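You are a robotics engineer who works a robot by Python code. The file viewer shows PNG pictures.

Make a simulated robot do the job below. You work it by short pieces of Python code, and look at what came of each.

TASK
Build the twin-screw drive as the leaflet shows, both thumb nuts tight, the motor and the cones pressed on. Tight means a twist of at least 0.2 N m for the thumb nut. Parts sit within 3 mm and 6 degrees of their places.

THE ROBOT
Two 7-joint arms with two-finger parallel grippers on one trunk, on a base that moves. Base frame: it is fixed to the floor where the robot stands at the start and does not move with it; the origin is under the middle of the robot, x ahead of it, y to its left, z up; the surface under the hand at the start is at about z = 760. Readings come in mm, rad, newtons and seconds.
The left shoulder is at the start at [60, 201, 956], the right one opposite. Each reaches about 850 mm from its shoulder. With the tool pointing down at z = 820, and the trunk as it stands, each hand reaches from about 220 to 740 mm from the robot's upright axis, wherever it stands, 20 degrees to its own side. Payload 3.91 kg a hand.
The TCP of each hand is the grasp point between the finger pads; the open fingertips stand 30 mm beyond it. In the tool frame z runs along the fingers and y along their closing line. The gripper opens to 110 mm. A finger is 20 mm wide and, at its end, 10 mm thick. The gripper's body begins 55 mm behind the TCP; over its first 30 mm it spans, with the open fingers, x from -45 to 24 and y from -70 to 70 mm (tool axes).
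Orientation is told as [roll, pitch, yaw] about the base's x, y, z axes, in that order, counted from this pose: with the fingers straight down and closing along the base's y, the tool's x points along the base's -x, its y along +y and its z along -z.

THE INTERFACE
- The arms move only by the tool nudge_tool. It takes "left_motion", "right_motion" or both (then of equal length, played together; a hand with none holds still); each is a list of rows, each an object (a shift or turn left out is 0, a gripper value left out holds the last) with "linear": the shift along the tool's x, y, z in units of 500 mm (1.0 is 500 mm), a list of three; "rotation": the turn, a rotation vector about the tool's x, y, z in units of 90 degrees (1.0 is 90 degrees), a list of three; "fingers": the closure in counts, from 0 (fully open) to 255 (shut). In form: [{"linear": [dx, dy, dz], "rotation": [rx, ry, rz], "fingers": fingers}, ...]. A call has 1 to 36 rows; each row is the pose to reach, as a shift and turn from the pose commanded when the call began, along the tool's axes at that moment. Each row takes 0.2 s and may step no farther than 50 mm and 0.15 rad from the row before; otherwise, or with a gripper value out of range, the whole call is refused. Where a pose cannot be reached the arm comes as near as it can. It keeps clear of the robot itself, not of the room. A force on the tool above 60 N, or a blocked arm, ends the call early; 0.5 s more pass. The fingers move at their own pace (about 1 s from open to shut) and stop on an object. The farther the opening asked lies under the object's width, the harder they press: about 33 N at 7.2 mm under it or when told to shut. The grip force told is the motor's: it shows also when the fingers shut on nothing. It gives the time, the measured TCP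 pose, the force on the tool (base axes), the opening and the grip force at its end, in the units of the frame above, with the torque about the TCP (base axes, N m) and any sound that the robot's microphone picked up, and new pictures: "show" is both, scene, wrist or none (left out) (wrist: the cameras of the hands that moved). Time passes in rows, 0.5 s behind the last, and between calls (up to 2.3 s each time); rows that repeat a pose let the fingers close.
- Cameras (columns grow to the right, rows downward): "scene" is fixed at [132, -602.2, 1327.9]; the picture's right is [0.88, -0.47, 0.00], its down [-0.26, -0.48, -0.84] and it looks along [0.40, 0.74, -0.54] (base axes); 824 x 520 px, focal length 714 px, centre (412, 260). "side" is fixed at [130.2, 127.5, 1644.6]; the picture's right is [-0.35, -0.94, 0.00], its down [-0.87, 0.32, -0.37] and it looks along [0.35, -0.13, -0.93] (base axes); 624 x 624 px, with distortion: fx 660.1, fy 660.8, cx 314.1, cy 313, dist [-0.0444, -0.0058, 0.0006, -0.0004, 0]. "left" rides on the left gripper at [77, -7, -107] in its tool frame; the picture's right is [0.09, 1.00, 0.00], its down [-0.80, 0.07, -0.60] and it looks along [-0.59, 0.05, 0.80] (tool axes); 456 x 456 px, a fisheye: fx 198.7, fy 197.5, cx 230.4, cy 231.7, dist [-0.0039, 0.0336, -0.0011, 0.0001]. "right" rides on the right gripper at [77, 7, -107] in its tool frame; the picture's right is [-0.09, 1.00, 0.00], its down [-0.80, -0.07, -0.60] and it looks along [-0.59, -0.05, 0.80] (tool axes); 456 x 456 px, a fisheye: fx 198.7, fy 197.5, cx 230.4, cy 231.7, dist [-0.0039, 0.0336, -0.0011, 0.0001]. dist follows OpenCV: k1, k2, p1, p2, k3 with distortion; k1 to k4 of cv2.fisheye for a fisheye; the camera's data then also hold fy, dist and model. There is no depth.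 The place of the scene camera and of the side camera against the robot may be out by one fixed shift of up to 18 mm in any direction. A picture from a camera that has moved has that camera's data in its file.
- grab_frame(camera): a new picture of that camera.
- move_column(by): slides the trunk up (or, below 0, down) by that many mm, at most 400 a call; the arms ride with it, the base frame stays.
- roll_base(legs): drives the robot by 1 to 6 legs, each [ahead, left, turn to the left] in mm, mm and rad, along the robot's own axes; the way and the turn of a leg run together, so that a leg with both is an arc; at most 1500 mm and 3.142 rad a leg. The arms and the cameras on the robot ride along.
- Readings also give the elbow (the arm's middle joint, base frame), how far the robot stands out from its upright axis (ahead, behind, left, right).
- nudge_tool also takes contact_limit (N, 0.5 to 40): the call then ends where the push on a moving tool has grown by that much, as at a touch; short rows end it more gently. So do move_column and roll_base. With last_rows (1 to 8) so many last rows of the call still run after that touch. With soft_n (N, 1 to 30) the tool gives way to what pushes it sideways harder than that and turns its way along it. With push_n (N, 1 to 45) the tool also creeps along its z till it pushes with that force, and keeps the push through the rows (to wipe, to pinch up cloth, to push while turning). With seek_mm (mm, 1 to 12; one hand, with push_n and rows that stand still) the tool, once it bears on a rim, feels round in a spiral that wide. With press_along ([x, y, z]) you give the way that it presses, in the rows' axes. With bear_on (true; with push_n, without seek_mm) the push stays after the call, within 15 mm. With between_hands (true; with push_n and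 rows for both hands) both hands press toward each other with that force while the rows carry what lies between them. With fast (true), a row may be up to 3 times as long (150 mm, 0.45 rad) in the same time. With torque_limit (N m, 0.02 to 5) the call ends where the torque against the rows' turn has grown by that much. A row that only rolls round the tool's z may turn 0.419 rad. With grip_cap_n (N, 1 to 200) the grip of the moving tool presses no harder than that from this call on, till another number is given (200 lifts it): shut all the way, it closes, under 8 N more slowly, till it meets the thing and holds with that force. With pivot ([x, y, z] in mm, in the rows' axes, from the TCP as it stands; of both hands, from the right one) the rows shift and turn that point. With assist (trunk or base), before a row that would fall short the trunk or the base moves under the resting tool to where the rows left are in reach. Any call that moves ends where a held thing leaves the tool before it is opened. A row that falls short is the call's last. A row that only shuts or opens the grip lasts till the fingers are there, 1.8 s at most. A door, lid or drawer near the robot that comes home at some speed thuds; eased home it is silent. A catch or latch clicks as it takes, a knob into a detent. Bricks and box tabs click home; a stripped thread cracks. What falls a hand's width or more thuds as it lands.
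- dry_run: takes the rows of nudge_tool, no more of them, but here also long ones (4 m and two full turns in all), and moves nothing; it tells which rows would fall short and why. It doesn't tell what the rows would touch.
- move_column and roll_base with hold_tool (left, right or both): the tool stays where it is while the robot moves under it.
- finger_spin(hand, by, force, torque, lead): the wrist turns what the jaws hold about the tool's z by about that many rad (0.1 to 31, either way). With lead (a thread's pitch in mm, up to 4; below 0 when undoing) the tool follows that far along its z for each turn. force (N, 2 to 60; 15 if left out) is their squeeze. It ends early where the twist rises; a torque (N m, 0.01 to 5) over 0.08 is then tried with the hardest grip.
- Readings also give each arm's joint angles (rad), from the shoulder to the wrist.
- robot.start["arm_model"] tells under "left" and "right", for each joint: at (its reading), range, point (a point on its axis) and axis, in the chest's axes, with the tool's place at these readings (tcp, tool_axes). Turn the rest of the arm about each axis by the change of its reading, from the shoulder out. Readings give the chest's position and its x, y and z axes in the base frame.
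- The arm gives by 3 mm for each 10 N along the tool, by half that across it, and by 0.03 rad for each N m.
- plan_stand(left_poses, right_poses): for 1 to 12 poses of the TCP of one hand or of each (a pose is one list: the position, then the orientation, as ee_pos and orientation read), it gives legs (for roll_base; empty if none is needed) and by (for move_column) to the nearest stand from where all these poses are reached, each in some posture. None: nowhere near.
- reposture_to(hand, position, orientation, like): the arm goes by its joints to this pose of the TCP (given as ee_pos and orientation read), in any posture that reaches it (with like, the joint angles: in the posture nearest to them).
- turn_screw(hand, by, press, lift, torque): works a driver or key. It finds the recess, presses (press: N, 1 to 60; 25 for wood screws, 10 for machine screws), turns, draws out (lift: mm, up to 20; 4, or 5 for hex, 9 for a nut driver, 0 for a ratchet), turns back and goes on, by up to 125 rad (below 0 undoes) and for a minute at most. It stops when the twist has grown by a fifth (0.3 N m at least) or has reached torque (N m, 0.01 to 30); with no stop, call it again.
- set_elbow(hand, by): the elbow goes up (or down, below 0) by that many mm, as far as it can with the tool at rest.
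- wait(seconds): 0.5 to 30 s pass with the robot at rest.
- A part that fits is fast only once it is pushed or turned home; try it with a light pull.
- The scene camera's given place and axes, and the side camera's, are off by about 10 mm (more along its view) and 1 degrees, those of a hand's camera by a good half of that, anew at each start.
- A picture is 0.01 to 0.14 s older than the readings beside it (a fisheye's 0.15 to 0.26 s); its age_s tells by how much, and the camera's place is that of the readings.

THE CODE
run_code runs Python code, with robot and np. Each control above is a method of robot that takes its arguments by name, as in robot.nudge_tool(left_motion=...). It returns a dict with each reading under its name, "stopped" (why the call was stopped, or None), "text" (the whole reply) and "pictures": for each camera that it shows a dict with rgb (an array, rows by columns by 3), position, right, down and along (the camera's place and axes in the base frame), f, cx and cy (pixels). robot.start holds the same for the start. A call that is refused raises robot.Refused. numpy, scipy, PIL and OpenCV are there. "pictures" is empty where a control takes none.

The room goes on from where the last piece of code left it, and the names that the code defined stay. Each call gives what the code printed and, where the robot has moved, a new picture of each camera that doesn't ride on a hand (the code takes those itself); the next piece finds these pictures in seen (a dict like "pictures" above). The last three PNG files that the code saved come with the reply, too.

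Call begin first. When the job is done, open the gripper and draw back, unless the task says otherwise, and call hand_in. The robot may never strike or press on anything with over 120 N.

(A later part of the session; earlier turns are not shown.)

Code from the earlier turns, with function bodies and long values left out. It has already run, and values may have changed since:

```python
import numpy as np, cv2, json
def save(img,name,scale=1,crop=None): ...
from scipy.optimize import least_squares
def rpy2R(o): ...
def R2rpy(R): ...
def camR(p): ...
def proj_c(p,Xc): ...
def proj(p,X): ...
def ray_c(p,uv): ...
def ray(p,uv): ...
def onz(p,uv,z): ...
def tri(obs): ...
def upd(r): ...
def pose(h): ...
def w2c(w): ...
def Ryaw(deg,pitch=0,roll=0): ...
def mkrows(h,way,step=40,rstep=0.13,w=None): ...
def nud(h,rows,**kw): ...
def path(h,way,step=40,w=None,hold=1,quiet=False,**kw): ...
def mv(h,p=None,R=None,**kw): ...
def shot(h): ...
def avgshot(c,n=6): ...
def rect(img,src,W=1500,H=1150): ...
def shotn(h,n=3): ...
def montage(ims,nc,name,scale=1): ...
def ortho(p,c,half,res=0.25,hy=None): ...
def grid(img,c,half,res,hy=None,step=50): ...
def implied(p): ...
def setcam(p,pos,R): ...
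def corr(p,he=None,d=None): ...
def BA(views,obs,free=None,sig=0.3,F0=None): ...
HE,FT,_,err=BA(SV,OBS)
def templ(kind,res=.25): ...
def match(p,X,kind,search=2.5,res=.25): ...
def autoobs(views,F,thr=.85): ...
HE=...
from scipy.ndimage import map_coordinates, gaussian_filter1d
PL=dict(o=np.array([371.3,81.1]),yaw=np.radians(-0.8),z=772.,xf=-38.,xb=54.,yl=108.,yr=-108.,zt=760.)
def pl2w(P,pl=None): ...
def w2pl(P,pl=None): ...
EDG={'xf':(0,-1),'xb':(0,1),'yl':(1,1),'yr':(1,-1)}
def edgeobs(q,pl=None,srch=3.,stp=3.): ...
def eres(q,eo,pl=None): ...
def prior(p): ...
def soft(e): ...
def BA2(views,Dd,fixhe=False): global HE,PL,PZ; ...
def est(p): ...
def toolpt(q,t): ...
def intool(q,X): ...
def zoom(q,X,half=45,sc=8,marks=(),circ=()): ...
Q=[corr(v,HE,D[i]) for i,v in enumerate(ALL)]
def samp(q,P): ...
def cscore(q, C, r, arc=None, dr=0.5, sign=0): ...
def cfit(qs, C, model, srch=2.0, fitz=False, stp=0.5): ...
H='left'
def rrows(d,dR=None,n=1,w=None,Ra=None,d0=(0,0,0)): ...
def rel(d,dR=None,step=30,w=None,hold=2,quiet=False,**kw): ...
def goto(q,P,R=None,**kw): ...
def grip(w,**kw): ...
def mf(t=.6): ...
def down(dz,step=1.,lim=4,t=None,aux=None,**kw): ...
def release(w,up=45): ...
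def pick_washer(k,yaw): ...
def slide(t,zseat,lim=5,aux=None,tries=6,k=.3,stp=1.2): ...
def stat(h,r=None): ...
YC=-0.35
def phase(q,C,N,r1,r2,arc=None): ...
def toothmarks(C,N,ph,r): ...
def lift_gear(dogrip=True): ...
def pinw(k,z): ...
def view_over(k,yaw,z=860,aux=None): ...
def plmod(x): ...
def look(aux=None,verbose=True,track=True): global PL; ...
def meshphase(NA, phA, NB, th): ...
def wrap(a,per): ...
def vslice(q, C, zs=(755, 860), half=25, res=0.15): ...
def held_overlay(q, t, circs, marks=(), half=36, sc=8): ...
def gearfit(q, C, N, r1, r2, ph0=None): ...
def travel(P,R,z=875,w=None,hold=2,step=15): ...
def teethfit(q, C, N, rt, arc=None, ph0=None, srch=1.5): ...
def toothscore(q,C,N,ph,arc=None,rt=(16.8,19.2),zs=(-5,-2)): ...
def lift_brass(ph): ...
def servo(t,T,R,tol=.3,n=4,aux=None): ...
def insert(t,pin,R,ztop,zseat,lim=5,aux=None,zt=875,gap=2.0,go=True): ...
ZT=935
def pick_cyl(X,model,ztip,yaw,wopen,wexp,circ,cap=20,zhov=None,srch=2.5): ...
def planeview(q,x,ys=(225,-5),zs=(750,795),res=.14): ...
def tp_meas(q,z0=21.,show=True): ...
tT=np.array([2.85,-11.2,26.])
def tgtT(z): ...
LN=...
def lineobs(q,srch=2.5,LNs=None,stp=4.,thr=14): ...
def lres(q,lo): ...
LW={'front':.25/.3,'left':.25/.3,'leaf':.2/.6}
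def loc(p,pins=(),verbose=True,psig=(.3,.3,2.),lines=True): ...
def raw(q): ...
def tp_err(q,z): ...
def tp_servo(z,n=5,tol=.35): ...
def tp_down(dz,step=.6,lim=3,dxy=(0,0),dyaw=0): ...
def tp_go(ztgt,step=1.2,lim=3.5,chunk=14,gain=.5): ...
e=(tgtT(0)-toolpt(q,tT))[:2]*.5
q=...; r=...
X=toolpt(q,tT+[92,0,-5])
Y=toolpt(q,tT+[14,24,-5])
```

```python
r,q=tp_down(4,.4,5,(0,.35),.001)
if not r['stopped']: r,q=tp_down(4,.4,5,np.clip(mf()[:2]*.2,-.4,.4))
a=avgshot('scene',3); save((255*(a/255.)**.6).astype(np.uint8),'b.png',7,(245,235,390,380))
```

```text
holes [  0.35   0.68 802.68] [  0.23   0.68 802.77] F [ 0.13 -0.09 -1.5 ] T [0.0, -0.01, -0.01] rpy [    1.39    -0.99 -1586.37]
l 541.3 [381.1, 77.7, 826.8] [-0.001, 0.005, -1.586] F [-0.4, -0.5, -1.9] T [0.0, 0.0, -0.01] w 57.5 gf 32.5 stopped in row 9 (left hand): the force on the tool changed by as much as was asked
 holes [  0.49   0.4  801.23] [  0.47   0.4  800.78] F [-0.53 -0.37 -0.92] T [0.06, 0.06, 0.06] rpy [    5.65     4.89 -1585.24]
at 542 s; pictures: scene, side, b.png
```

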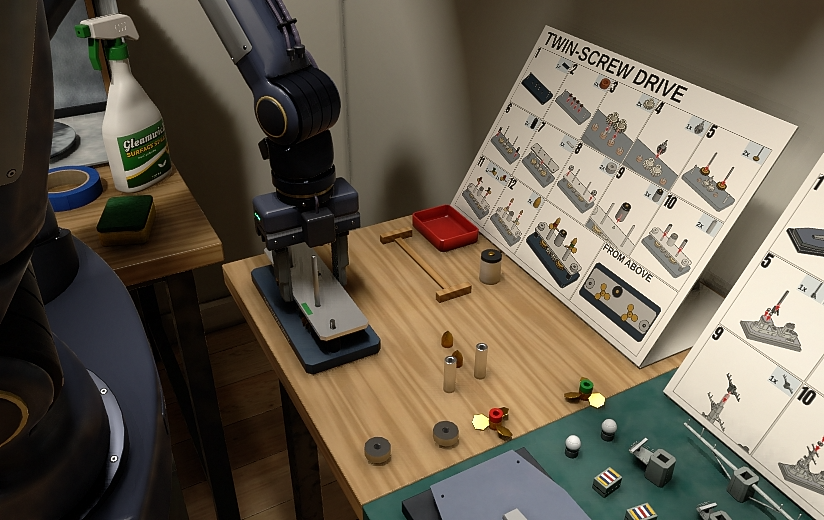

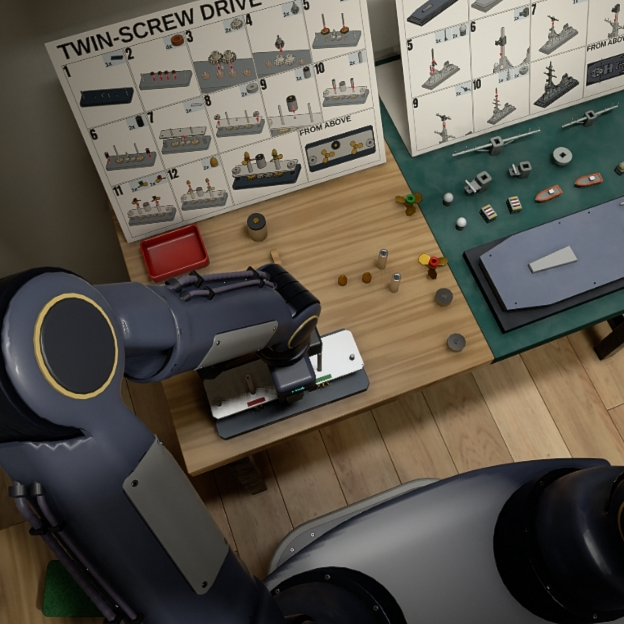

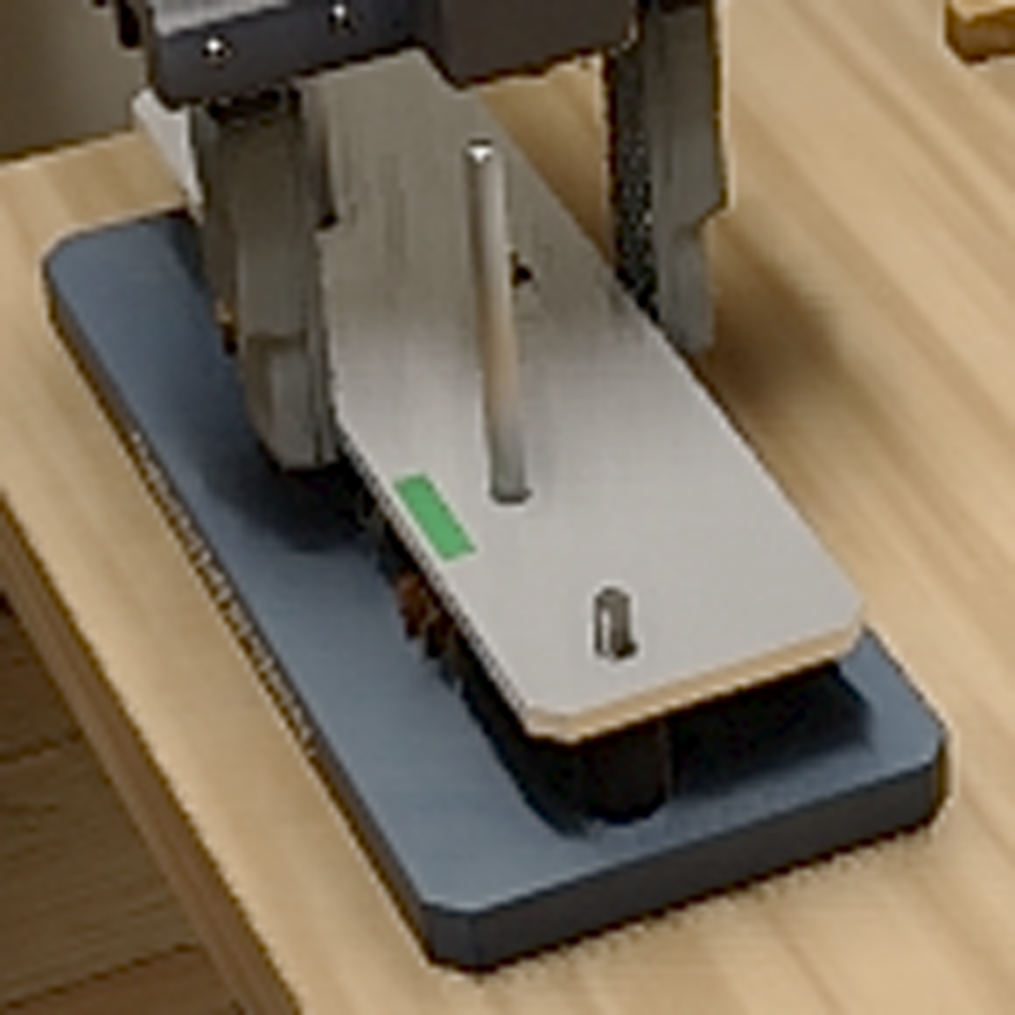

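```python
grip(70); rel([0,0,20],step=5,hold=0,contact_limit=4); rel([0,0,85],step=20,hold=0)
travel([440,85,930],Ryaw(0),z=ZT); q=look(); qa=q
save(grid(ortho(q,[380,81,806],60,.2,125),[380,81],60,.2,125,step=1000),'a.png')
NV=[]
for P,yw,pt in [([430,-160,860],0,0),([385,-168,850],-90,0),([385,-168,850],0,0)]:
    travel(P,Ryaw(yw,pt),z=ZT if not NV else 860,w=44); NV.append(look())
print(FT['n1'],FT['n2'])
montage([zoom(v,FT[k],30,7) for k in('n1','n2') for v in NV],3,'b.png')
save(np.hstack([vslice(Q[i],FT['n1'],(745,800),22,.12) for i in (1,13)]+[vslice(Q[i],FT['n2'],(745,800),22,.12) for i in (1,13)]),'c.png')
```

```text
l 542.7 [381.5, 77.8, 826.4] [0.0, -0.002, -1.586] F [0.3, 0.3, 0.0] T [-0.02, 0.05, -0.01] w 69.7 gf 0.0 
l 543.9 [382.0, 78.9, 847.2] [0.001, -0.004, -1.586] F [0.0, -1.2, -0.1] T [-0.02, 0.0, 0.0] w 69.7 gf 0.1 
l 545.3 [382.3, 77.4, 933.9] [0.001, -0.004, -1.586] F [1.3, -0.1, 0.5] T [-0.01, 0.01, -0.01] w 69.7 gf 0.1 
l 549.1 [440.1, 85.6, 930.7] [-0.002, 0.002, 0.001] F [0.2, 0.5, -0.2] T [0.0, 0.0, 0.01] w 69.7 gf 0.1 
loc tcp [439.53  85.05 930.66] rpy mrad [-2.82  2.54  0.31] dplate [ 0.1   0.24 -0.56] sd [0.16 0.24 0.18] {'xf': 48, 'xb': 63, 'yl': 3, 'yr': 3, 'front': 62, 'left': 43, 'leaf': 3} [] rms 0.13
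l 553.4 [430.4, -158.1, 860.9] [0.002, 0.001, 0.001] F [-0.3, 0.7, -0.8] T [0.03, -0.01, -0.04] w 43.5 gf 0.1 
loc tcp [ 429.95 -158.24  860.41] rpy mrad [1.69 0.81 2.97] dplate [ 0.45 -0.01  1.05] sd [0.38 0.72 0.49] {'xf': 27, 'xb': 0, 'yl': 0, 'yr': 0, 'front': 61, 'left': 20, 'leaf': 0} [] rms 0.05
l 557.2 [386.7, -168.8, 850.2] [0.002, 0.003, -1.577] F [0.1, 0.4, 0.0] T [-0.05, 0.06, 0.02] w 43.5 gf 0.0 
loc tcp [ 385.68 -168.42  850.62] rpy mrad [    0.98     2.13 -1575.81] dplate [0. 0. 0.] sd [0.67 0.76 0.42] {'xf': 0, 'xb': 0, 'yl': 0, 'yr': 0, 'front': 30, 'left': 0, 'leaf': 17} [] rms 0.00
l 561.7 [382.3, -167.9, 849.7] [-0.004, -0.003, 0.001] F [-0.4, -0.4, 0.1] T [-0.04, 0.0, -0.03] w 43.5 gf 0.0 
loc tcp [ 383.31 -167.88  849.62] rpy mrad [-3.58 -2.54 -0.52] dplate [-0.06  0.   -0.25] sd [0.65 0.72 0.49] {'xf': 0, 'xb': 3, 'yl': 0, 'yr': 0, 'front': 0, 'left': 5, 'leaf': 0} [] rms 0.19
[ 349.64 -162.31  771.44] [ 419.76 -175.31  771.54]
at 562 s; pictures: scene, side, a.png, b.png, c.png
```

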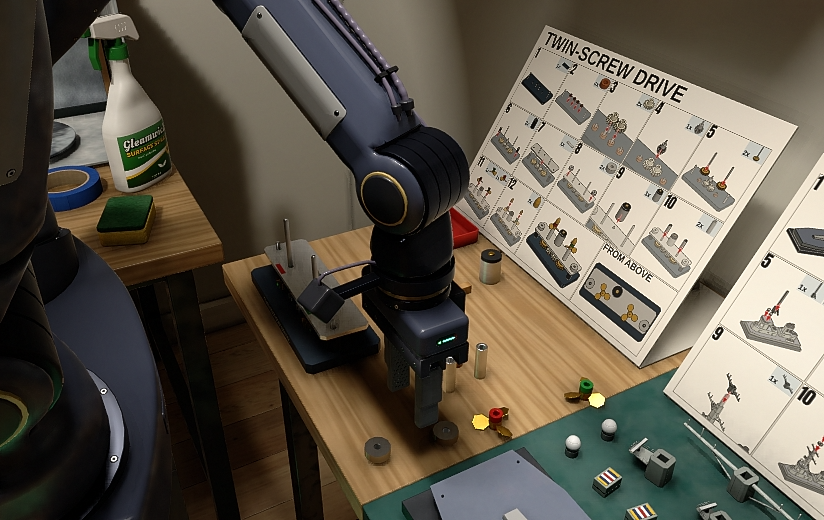

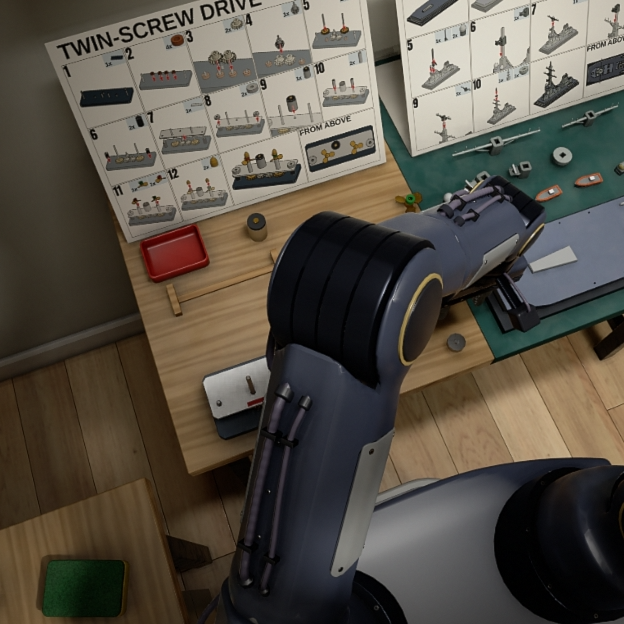

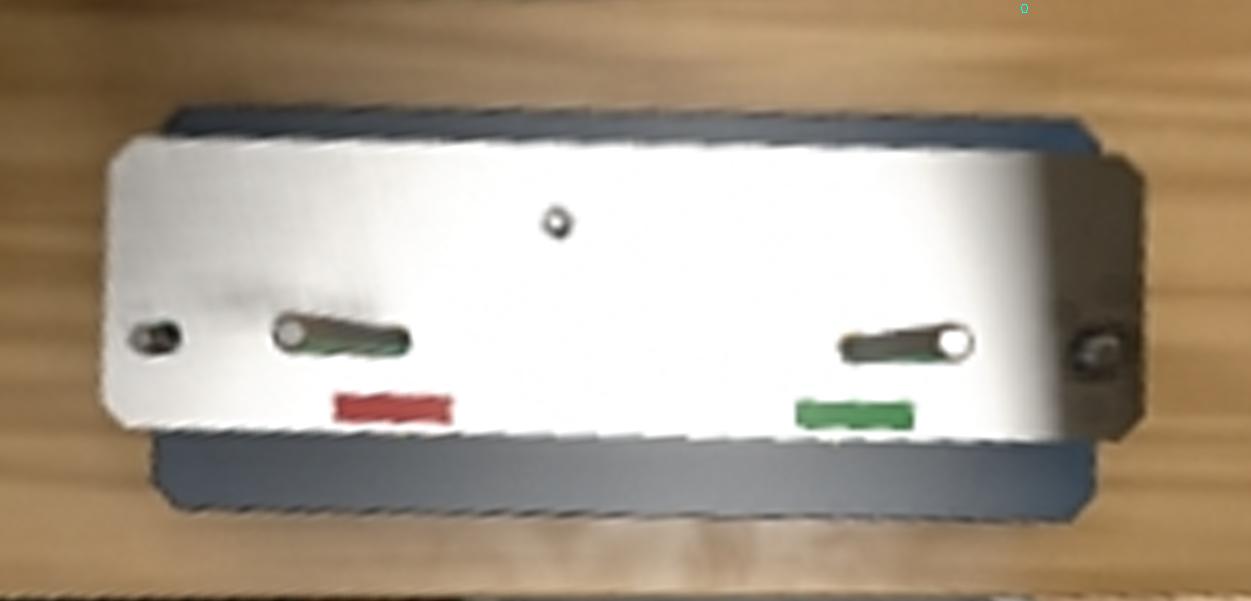

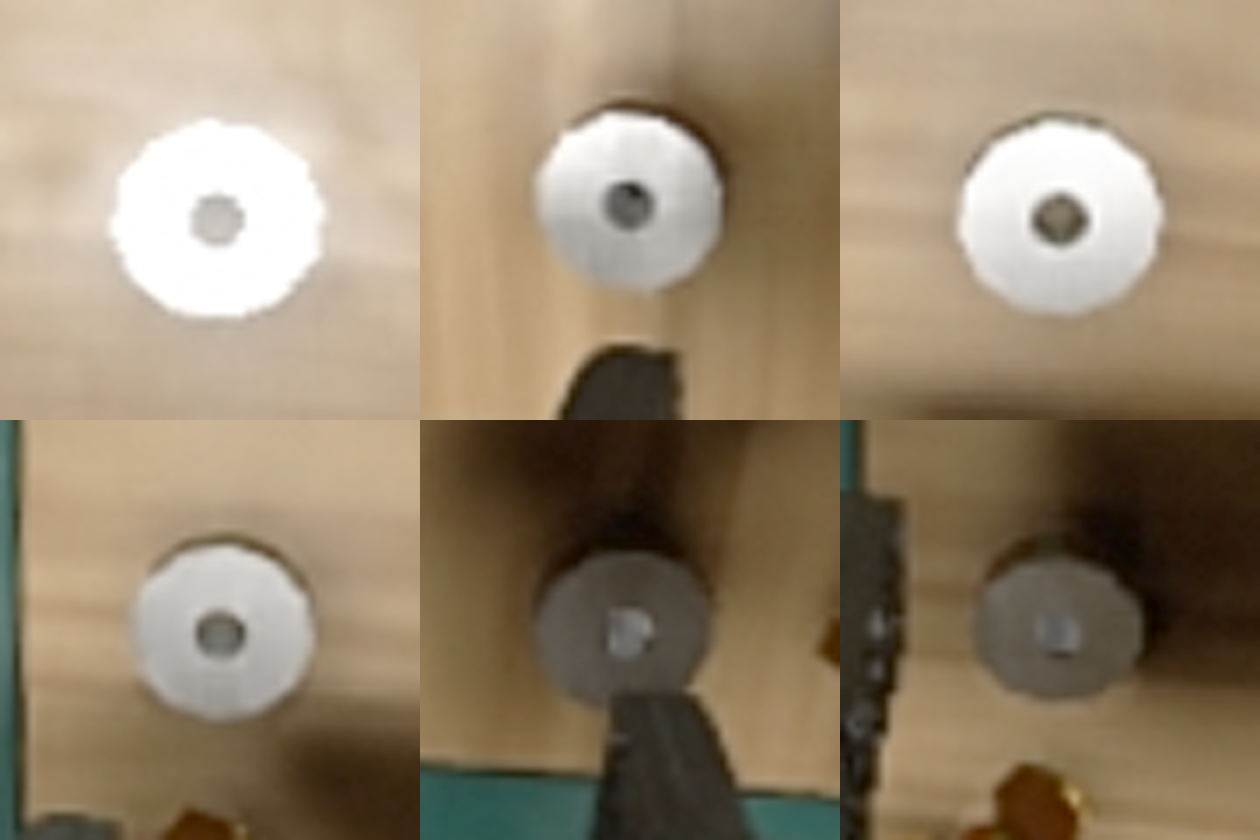

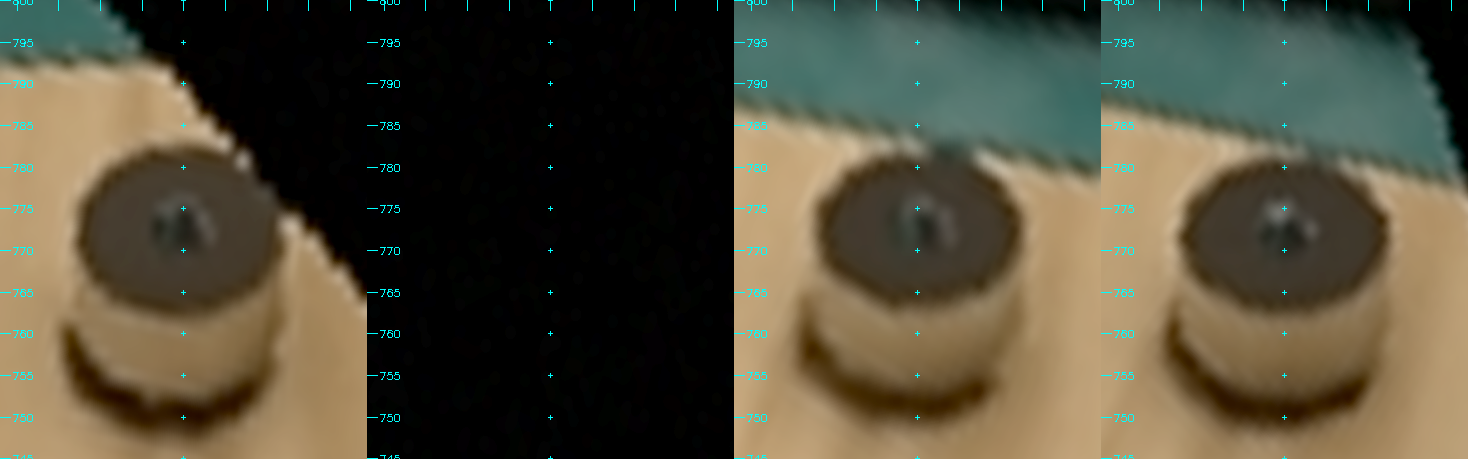

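```python
TP=dict(z=805.8,tf=-18.,tb=40.,tl=104.,tr=-104.); TEDG={'tf':(0,-1),'tb':(0,1),'tl':(1,1),'tr':(1,-1)}
def topobs(q,pl=None,srch=2.,stp=3.):
    pl=pl or PL; cpos=w2pl(q['position'],pl)[0]; out=[]
    for e,(ax,sg) in TEDG.items():
        if (cpos[ax]-TP[e])*sg>-1: continue
        ts=np.arange(-96,97,stp) if ax==0 else np.arange(-11,34,stp); ns=np.arange(-srch-2,srch+2.01,.2); al=np.array([-1.2,-.6,0,.6,1.2])
        T_,N_,A_=np.meshgrid(ts,ns,al,indexing='ij'); P=np.zeros(T_.shape+(3,)); P[...,ax]=TP[e]+sg*N_; P[...,1-ax]=T_+A_; P[...,2]=TP['z']
        W=pl2w(P.reshape(-1,3),pl).reshape(P.shape); v=samp(q,W).mean(2); uv=proj(q,W[:,len(ns)//2,2])
        for a,t in enumerate(ts):
            if np.hypot(*(uv[a]-228))>218 or uv[a,1]>255: continue
            g=np.linalg.norm(gaussian_filter1d(v[a],3,axis=0,order=1),axis=1); g[:10]=0; g[-10:]=0; j=g.argmax()
            if j<=10 or j>=len(ns)-11: continue
            ins=v[a,j-10:j-7].mean(0); ou=v[a,j+8:j+11].mean(0)
            if np.linalg.norm(ins-ou)<28 or ins.max()>245 or ins.max()<40 or ou.max()<30: continue
            n=ns[j]+.2*.5*(g[j-1]-g[j+1])/(g[j-1]-2*g[j]+g[j+1])
            X=np.zeros(3); X[ax]=TP[e]+sg*n; X[1-ax]=t; X[2]=TP['z']; out.append((e,proj(q,pl2w(X,pl))[0]))
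    return out
def tres(q,to,pl=None):
    if not to: return np.zeros(0)
    P=w2pl(onz(q,np.array([o[1] for o in to]),TP['z']),pl); ax=np.array([TEDG[o[0]][0] for o in to]); sg=np.array([TEDG[o[0]][1] for o in to])
    return (P[np.arange(len(to)),ax]-np.array([TP[o[0]] for o in to]))*sg
to=topobs(qa,qa['pl']); e=tres(qa,to,qa['pl']); print({n:(int(m.sum()),round(float(np.median(e[m])),2),round(float(e[m].std()),2)) for n in TEDG for m in [np.array([o[0]==n for o in to],bool)] if m.sum()>2})
NM=[(0,12.4,None,0),(0,3.1,None,0)]
for k in('n1','n2'):
    X,sc=cfit(NV,[*FT[k][:2],772],NM,fitz=True); print(k,X,sc); FT[k]=X
print([(r,round(cscore(NV[1],cfit(NV[1],FT['n1'],NM)[0],r,dr=.3),2)) for r in np.arange(11,14.1,.25).tolist()])
ZT0=ZT; ZT=860
tN=pick_cyl([*FT['n1'][:2],771.9],[(0,12.4,(0,50),0),(0,12.4,(180,50),0),(0,3.1,None,0)],763.5,0,38,24,[(0,12.4),(0,3.1)],cap=25,zhov=825)
ZT=ZT0; print(tN)
```

```text
{'tf': (15, -0.27, 0.18), 'tb': (28, 0.46, 0.16), 'tl': (15, 0.38, 0.23), 'tr': (15, -0.24, 0.23)}
n1 [ 349.89 -161.12  772.85] 3.912466526031494
n2 [ 419.26 -174.41  772.4 ] 3.0129800372653537
[(11.0, 0.66), (11.25, 0.7), (11.5, 0.83), (11.75, 1.02), (12.0, 1.23), (12.25, 1.42), (12.5, 1.58), (12.75, 1.65), (13.0, 1.64), (13.25, 1.51), (13.5, 1.32), (13.75, 1.11), (14.0, 0.92)]
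l 564.4 [349.9, -162.3, 825.6] [0.001, 0.002, 0.002] F [1.1, -0.5, 0.0] T [-0.01, -0.01, -0.01] w 37.5 gf 0.0 
loc tcp [ 350.08 -161.59  824.43] rpy mrad [0.67 1.58 0.63] dplate [-0.03  0.   -0.11] sd [0.66 0.73 0.48] {'xf': 0, 'xb': 7, 'yl': 0, 'yr': 0, 'front': 0, 'left': 1, 'leaf': 0} [] rms 0.06
seen [ 350.62 -161.64  771.9 ] [ 0.73 -0.52  0.  ] 2.5261544783910113
l 566.2 [351.6, -161.2, 792.9] [0.001, 0.002, 0.002] F [-0.3, -0.8, -0.4] T [-0.06, 0.0, 0.0] w 37.5 gf 0.0 
seen [ 350.72 -162.37  771.9 ] [ 1.13 -1.63 21.26] 2.5619443853696184 [0.9  0.76 0.7 ]
l 568.2 [350.4, -162.0, 793.6] [0.004, 0.004, 0.003] F [0.4, 1.1, 2.3] T [-0.01, -0.01, 0.0] w 24.6 gf 22.2 
grip tcp [ 350.6  -161.61  793.05] [4.13 4.6  1.53] [0.77 0.76 0.55]
gripped [ 0.07 -0.18 21.15] 2.498803714911143
l 570.1 [350.5, -159.9, 851.9] [0.003, 0.006, 0.003] F [-0.4, 0.7, -0.5] T [0.0, 0.0, -0.02] w 24.7 gf 22.1 
in tool [-0.52 -0.53 21.15] 1.947336236635844
[-0.52 -0.35 33.25]
at 570 s; pictures: scene, side, b.png
```

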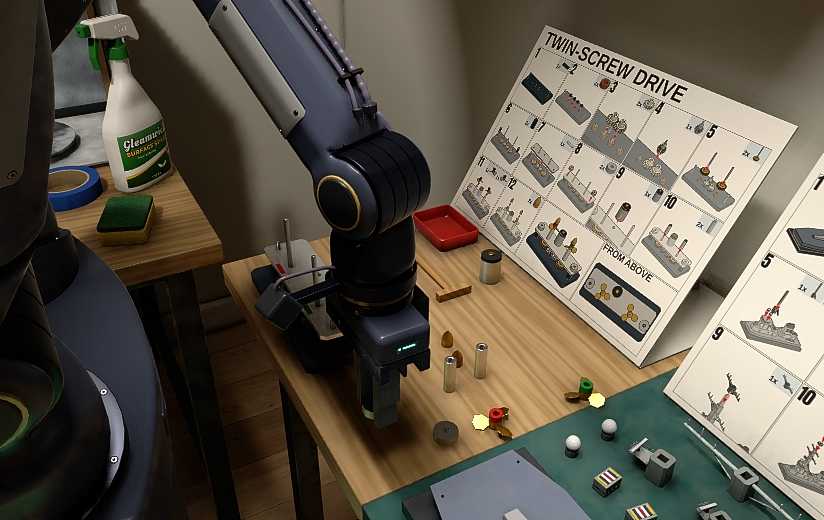

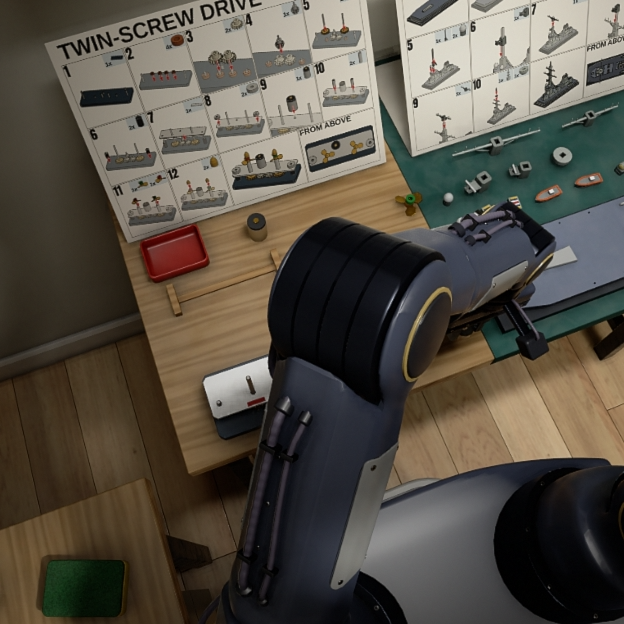

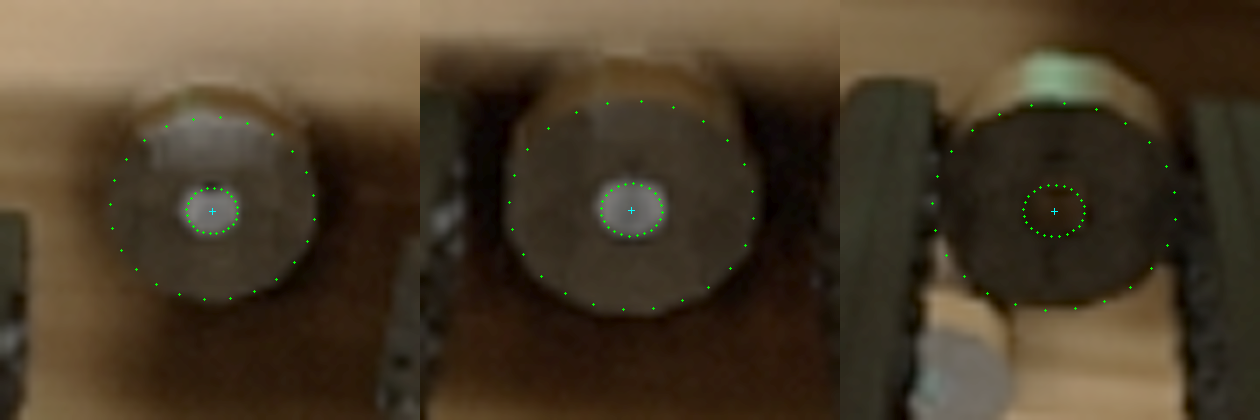

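```python
TP.update(tf=-17.7,tb=40.4,tl=104.3,tr=-103.75)
def loc(p,pins=(),verbose=True,psig=(.3,.3,2.),lines=True):
    pr=prior(p); x=np.r_[pr,0,0,0]; sg=np.array([.7,.7,.7,1.3,1.3,3.5,*psig]); x0=x.copy()
    for it in range(2):
        q=corr(p,HE,x[:6]); pl=plmod(x[6:]); eo=[o for o in edgeobs(q,pl) if not o[1]]; lo=lineobs(q) if lines else []; to=topobs(q,pl)
        # drop base edges that the top plate hides
        def hidden(uv):
            P=w2pl(onz(q,uv,803.),pl)[0]; return -21<P[0]<43 and abs(P[1])<107
        eo=[o for o in eo if not hidden(o[2])]
        lw=np.array([LW[o[0]] for o in lo])
        def f(x):
            q=corr(p,HE,x[:6]); pl=plmod(x[6:]); return np.concatenate([(x-x0)/sg,soft(eres(q,eo,pl)/.12)*.35,soft(lres(q,lo)/.3)*.3*lw,soft(tres(q,to,pl)/.2)*.3])
        s=least_squares(f,x); x=s.x
    pl=plmod(x[6:]); q=corr(p,HE,x[:6]); q['d']=x[:6]; q['pl']=pl; e=eres(q,eo,pl); q['dpl']=x[6:]; q['raw']=p
    C=np.linalg.inv(s.jac.T@s.jac); dd=q['ip'][:2]-pl['o']
    J=np.c_[np.eye(3),np.array([[0,-30,0],[30,0,0],[0,0,0]])*1e-3,-np.array([[1,0,-dd[1]*1e-3],[0,1,dd[0]*1e-3],[0,0,0]])]
    q['sd']=np.sqrt(np.diag(J@C@J.T)); et=tres(q,to,pl)
    if verbose: print('loc tcp',q['ip'],'rpy mrad',R2rpy(q['iR'])*1e3,'dplate',x[6:],'sd',q['sd'],{k:n for k in list(EDG)+list(LN)+list(TEDG) for n in [sum(o[0]==k for o in eo+lo+to)] if n},'rms %.2f %.2f'%(e.std() if len(e) else 0,np.median(abs(et)) if len(et) else 0))
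    return q
NM=[(0,13.,(0,50),0),(0,13.,(180,50),0)]
R=Ryaw(90); T=pinw('sL',850)
travel(T-R@tN+[0,12,0],R,z=ZT); q=look()
W,sc=cfit(q,toolpt(q,[0,YC,20.4]),NM,srch=1.5); print(intool(q,W),sc)
a=zoom(q,W,40,7,[W,pinw('sL',817.5)],[(W,13),(W,3.2),(pinw('sL',817.5),2),(pinw('sL',805.8),3.3)])
save(a,'b.png'); save(q['rgb'],'a.png',2)
```

```text
l 576.2 [370.7, 183.5, 884.4] [-0.004, 0.003, 1.574] F [0.3, -0.6, -0.3] T [0.03, 0.02, 0.01] w 24.7 gf 22.5 
loc tcp [370.94 183.79 884.96] rpy mrad [  -3.9     3.37 1572.86] dplate [-0.17 -0.02 -0.95] sd [0.12 0.19 0.17] {'xf': 51, 'xb': 55, 'yl': 2, 'front': 54, 'left': 52, 'tf': 13, 'tb': 29, 'tl': 15} rms 0.07 0.14
[ 0.3  -0.22 20.4 ] 0.9337950547536213
at 576 s; pictures: scene, side, b.png, a.png
```

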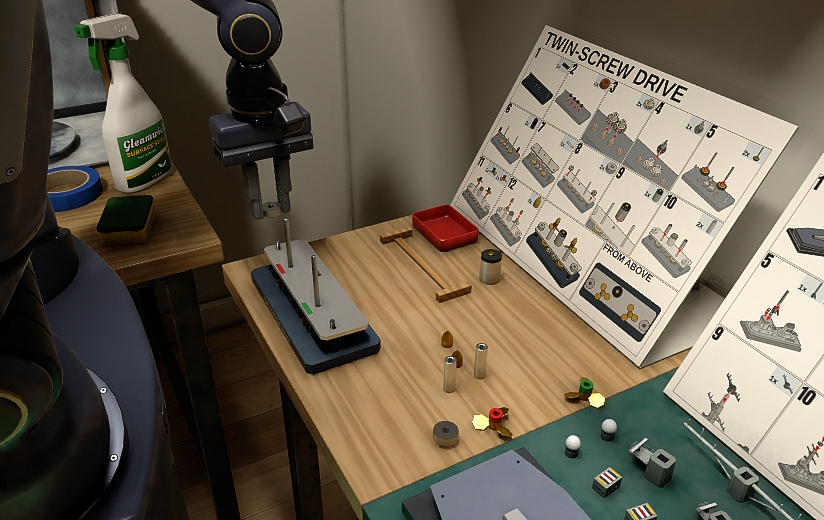

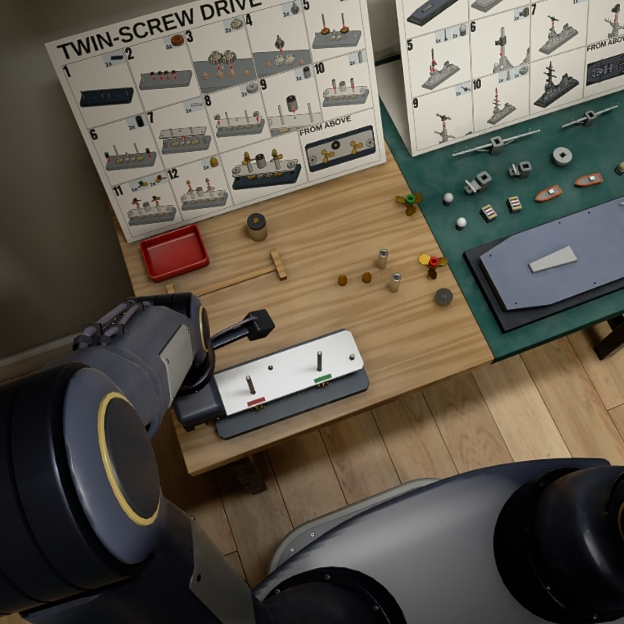

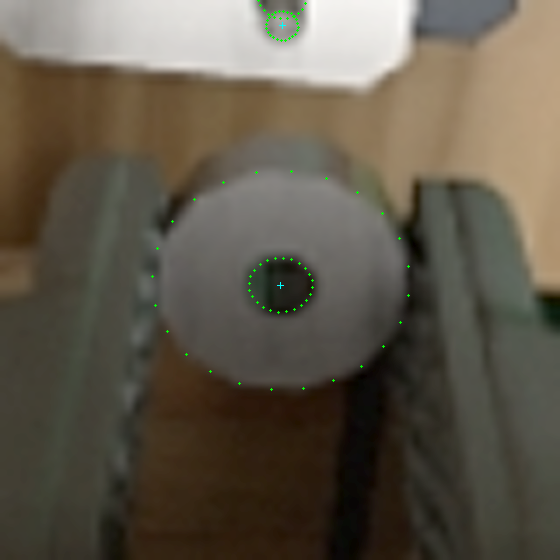

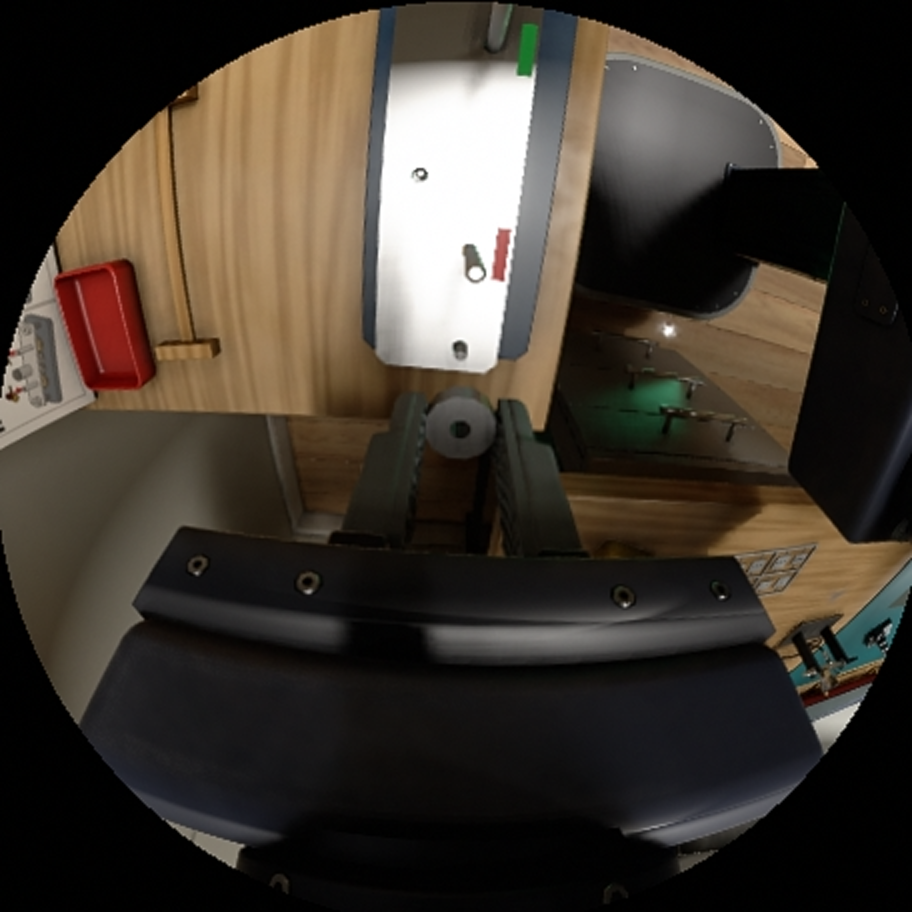

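```python
tN=np.array([.15,YC,33.2])
goto(q,pinw('sL',825)-R@tN,R,step=12)
q=servo(tN,lambda: pinw('sL',820),R,tol=.35,n=4)
r,q=down(9,.5,4,t=tN); print(r['text'].split('\n')[-3:])
W=toolpt(q,tN-[0,0,12.8]); save(zoom(q,W,40,7,[W],[(W,12.7),(W,3.2)]),'b.png')
```

```text
l 577.3 [371.6, 174.1, 857.4] [0.005, -0.001, 1.57] F [-0.7, 1.0, -0.4] T [-0.02, 0.03, 0.02] w 24.7 gf 22.5 
 servo err [-0.45  0.55 -4.8 ] rot mrad [-1.09 -3.75 -1.1 ] sd [0.09 0.38 0.15]
 servo err [ 0.47 -0.39 -0.67] rot mrad [-0.72 -3.08 -1.18] sd [0.08 0.41 0.15]
 servo err [ 0.67 -0.3  -0.54] rot mrad [-1.76 -4.14 -1.03] sd [0.08 0.42 0.15]
 servo err [-0.37  0.19 -0.17] rot mrad [-1.63 -4.58 -1.07] sd [0.08 0.41 0.15]
 servo err [-0.58  0.31  0.08] rot mrad [-0.9  -2.76 -0.95] sd [0.08 0.4  0.15]
 ->tcp [371.66 173.22 844.86] F [ 0.91  0.96 -0.25] T [0.06, -0.05, -0.02] w 24.7 pt(plate) [ -0.26  92.05 811.66]
['stands out: [483.0, 287.0, 295.0, 400.0]', 'chest position: [1.5, 0.3, 1048.0]', 'chest axes: [[1.0, 0.0, -0.0018], [0.0, 1.0, 0.0004], [0.0018, -0.0004, 1.0]]']
at 585 s; pictures: scene, side, b.png
```

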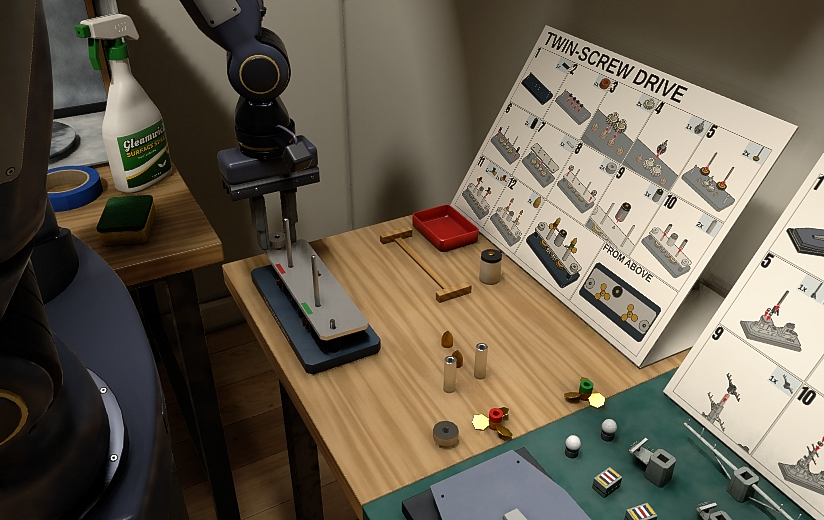

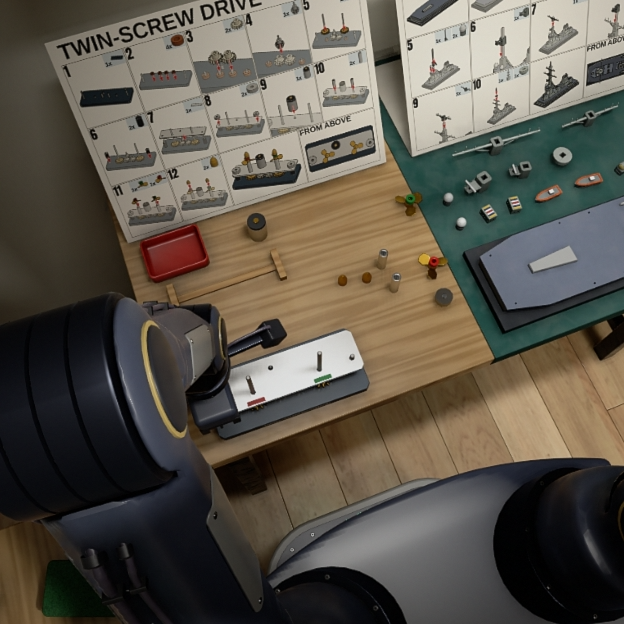

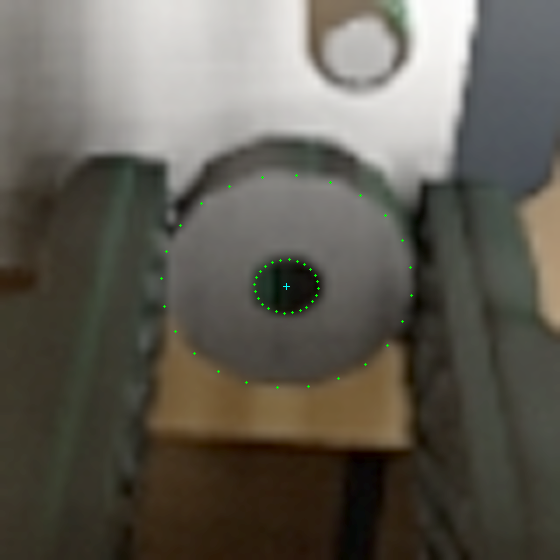

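```python
r,q=down(7,.4,4,t=tN); print(r['text'])
```

```text
l 586.3 [371.9, 173.7, 843.6] [0.003, -0.003, 1.57] F [0.4, 0.7, -1.8] T [-0.02, 0.02, -0.02] w 24.7 gf 22.5 stopped in row 6 (left hand): the force on the tool changed by as much as was asked
 ->tcp [371.97 173.49 842.49] F [-0.43  0.97 -1.28] T [0.02, 0.0, -0.03] w 24.7 pt(plate) [  0.11  92.32 809.29]
time_s: 586.3
left_ee_pos: [371.9, 173.7, 843.6]
left_orientation: [0.003, -0.003, 1.57]
left_contact_force: [0.4, 0.7, -1.8]
left_torque: [-0.02, 0.02, -0.02]
left_width: 24.7
left_finger_force: 22.5
left_joint angles: [-0.454, 0.649, -0.445, 2.143, -0.202, 0.44, 1.843]
left_elbow: [241.9, 211.1, 1331.6]
right_ee_pos: [439.1, -329.7, 1278.7]
right_orientation: [-0.001, 0.003, 0.002]
right_contact_force: [-0.4, -0.1, -0.4]
right_torque: [0.02, 0.06, 0.0]
right_width: 110.2
right_finger_force: 0.0
right_joint angles: [-0.028, 0.281, 0.08, 0.862, -0.41, 2.005, -0.068]
right_elbow: [152.8, -310.2, 1356.7]
left joints allow a turn about the tool's z of: [5.76, -2.443]
trunk travel left (down, up): [-492.0, 98.0]
robot x, y, heading: [2.2, -0.0, -0.001]
stands out: [483.0, 287.0, 294.0, 400.0]
chest position: [1.4, 0.3, 1047.9]
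chest axes: [[1.0, 0.0, -0.0018], [0.0, 1.0, 0.0003], [0.0018, -0.0003, 1.0]]
stopped in row 6 (left hand): the force on the tool changed by as much as was asked; the commanded pose now lies on the row's line, as far along as the tool got
at 587 s; pictures: scene, side
```

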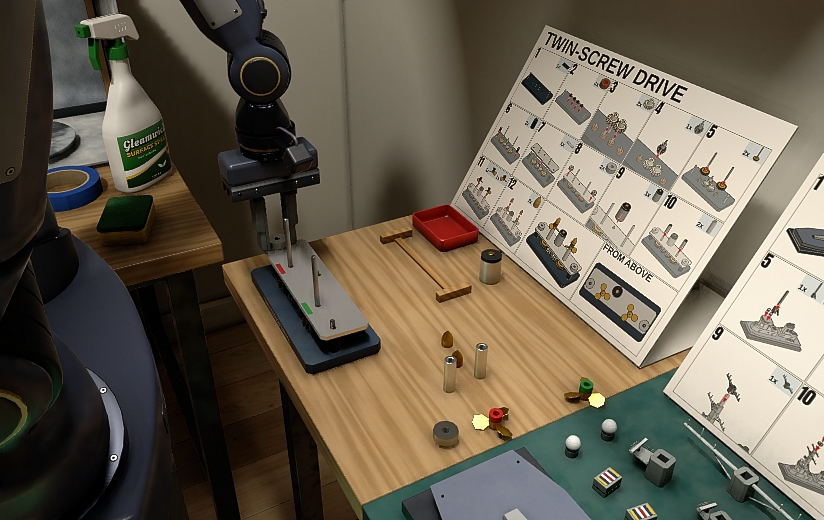

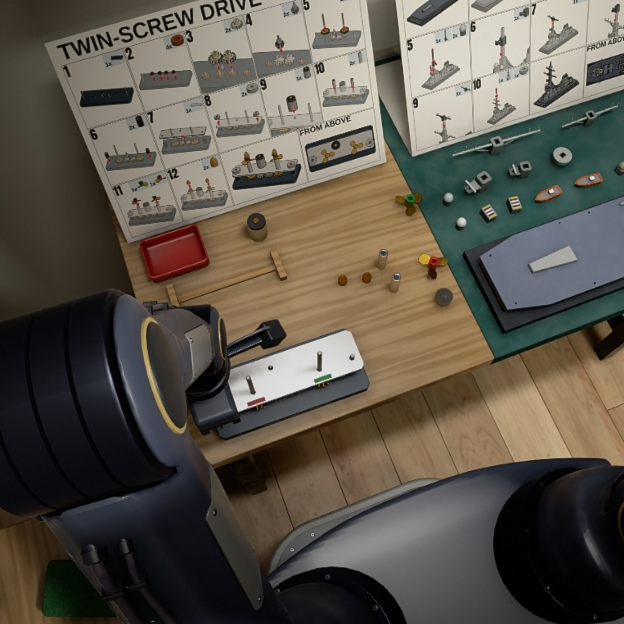

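```python
def turn(ang,stp=.2,hold=2,dz=0,**kw):
    n=int(np.ceil(abs(ang)/stp)); rows=[{'rotation':[0,0,ang*i/n/(np.pi/2)],'linear':[0,0,dz*i/n/500]} for i in range(1,n+1)]
    r=nud(H,rows+[rows[-1]]*hold,**kw); stat(H); return r
r=turn(np.pi,push_n=3,torque_limit=.12); print([l for l in r['text'].split('\n') if not l.startswith(('right','chest','stands','robot','trunk'))])
q=look(); print(w2pl(toolpt(q,tN)))
W=toolpt(q,tN-[0,0,12.8]); save(zoom(q,W,40,7,[W],[(W,12.7),(W,3.2)]),'b.png')
```

```text
l 590.7 [371.1, 172.0, 841.9] [0.001, 0.002, -1.579] F [1.3, -4.5, 0.6] T [-0.03, -0.07, 0.02] w 24.7 gf 22.3 
['time_s: 590.7', 'left_ee_pos: [371.1, 172.0, 841.9]', 'left_orientation: [0.001, 0.002, -1.579]', 'left_contact_force: [1.3, -4.5, 0.6]', 'left_mean force: [0.59, -4.16, 1.72]', 'left_torque: [-0.03, -0.07, 0.02]', 'left_width: 24.7', 'left_finger_force: 22.3', 'left_joint angles: [0.127, 0.618, 0.257, 2.147, -0.927, 0.641, -0.668]', 'left_elbow: [254.8, 317.5, 1299.3]', "left joints allow a turn about the tool's z of: [2.618, -5.585]"]
loc tcp [372.04 172.91 842.04] rpy mrad [    0.64     2.2  -1576.46] dplate [-0.25  0.    0.31] sd [0.11 0.76 0.24] {'xf': 13, 'xb': 15, 'front': 27, 'leaf': 8} rms 0.12 0.00
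[[ -0.11  92.05 808.84]]
at 591 s; pictures: scene, side, b.png
```

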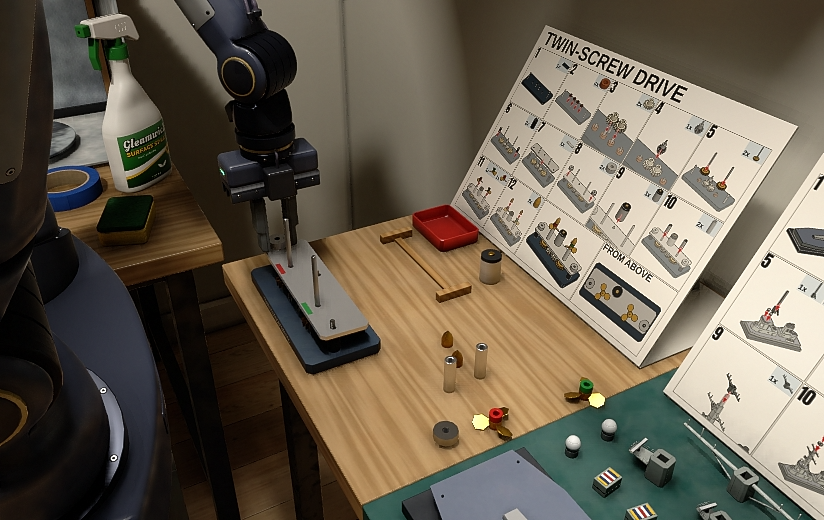

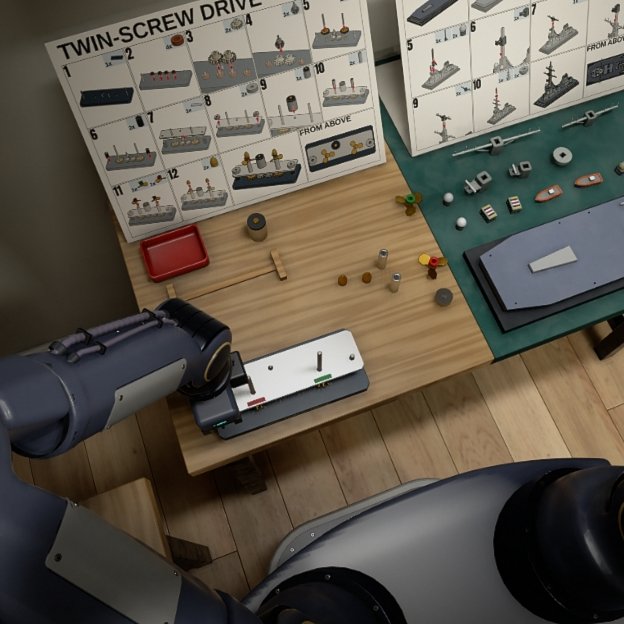

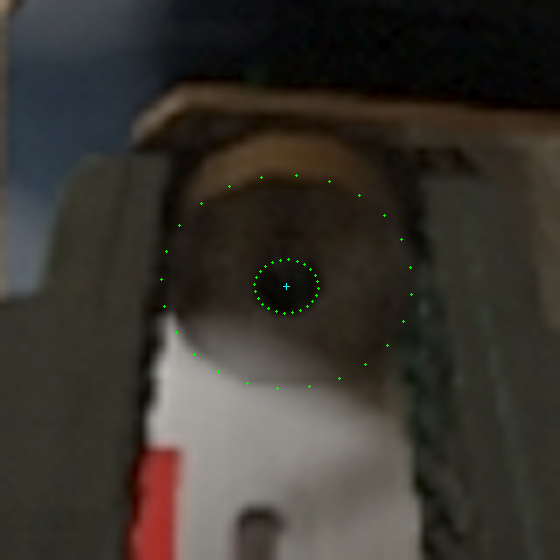

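```python
def brief(r): print([l for l in r['text'].split('\n') if not l.startswith(('right','chest','stands','robot','trunk','left_joint','left_elbow'))])
rel([0,-.4,0],hold=2)
r=upd(robot.finger_spin(hand='left',by=26,force=15,torque=.08,lead=1)); brief(r)
q=look(); print(w2pl(toolpt(q,tN)))
W=toolpt(q,tN-[0,0,12.8]); save(zoom(q,W,40,7,[W],[(W,12.7),(W,3.2)]),'b.png')
```

```text
l 591.4 [371.1, 172.0, 841.9] [0.001, 0.002, -1.579] F [-1.4, -3.2, 2.6] T [-0.03, -0.06, -0.01] w 24.7 gf 22.5 
['time_s: 649.7', 'left_ee_pos: [370.8, 173.5, 839.0]', 'left_orientation: [-0.007, 0.004, 2.427]', 'left_contact_force: [0.1, -0.5, 0.1]', 'left_mean force: [0.08, -0.48, -0.67]', 'left_torque: [-0.02, -0.01, -0.01]', 'left_width: 38.8', 'left_finger_force: 0.0', 'fingers rolled: 17.977', 'strokes: 7']
loc tcp [372.07 172.98 839.28] rpy mrad [  -6.58    4.68 2429.82] dplate [-0.04  0.03  0.33] sd [0.33 0.33 0.51] {'xf': 47, 'yl': 1, 'front': 41, 'left': 52, 'tf': 14, 'tl': 5} rms 0.09 0.16
[[  0.92  92.11 806.09]]
at 650 s; pictures: scene, side, b.png
```

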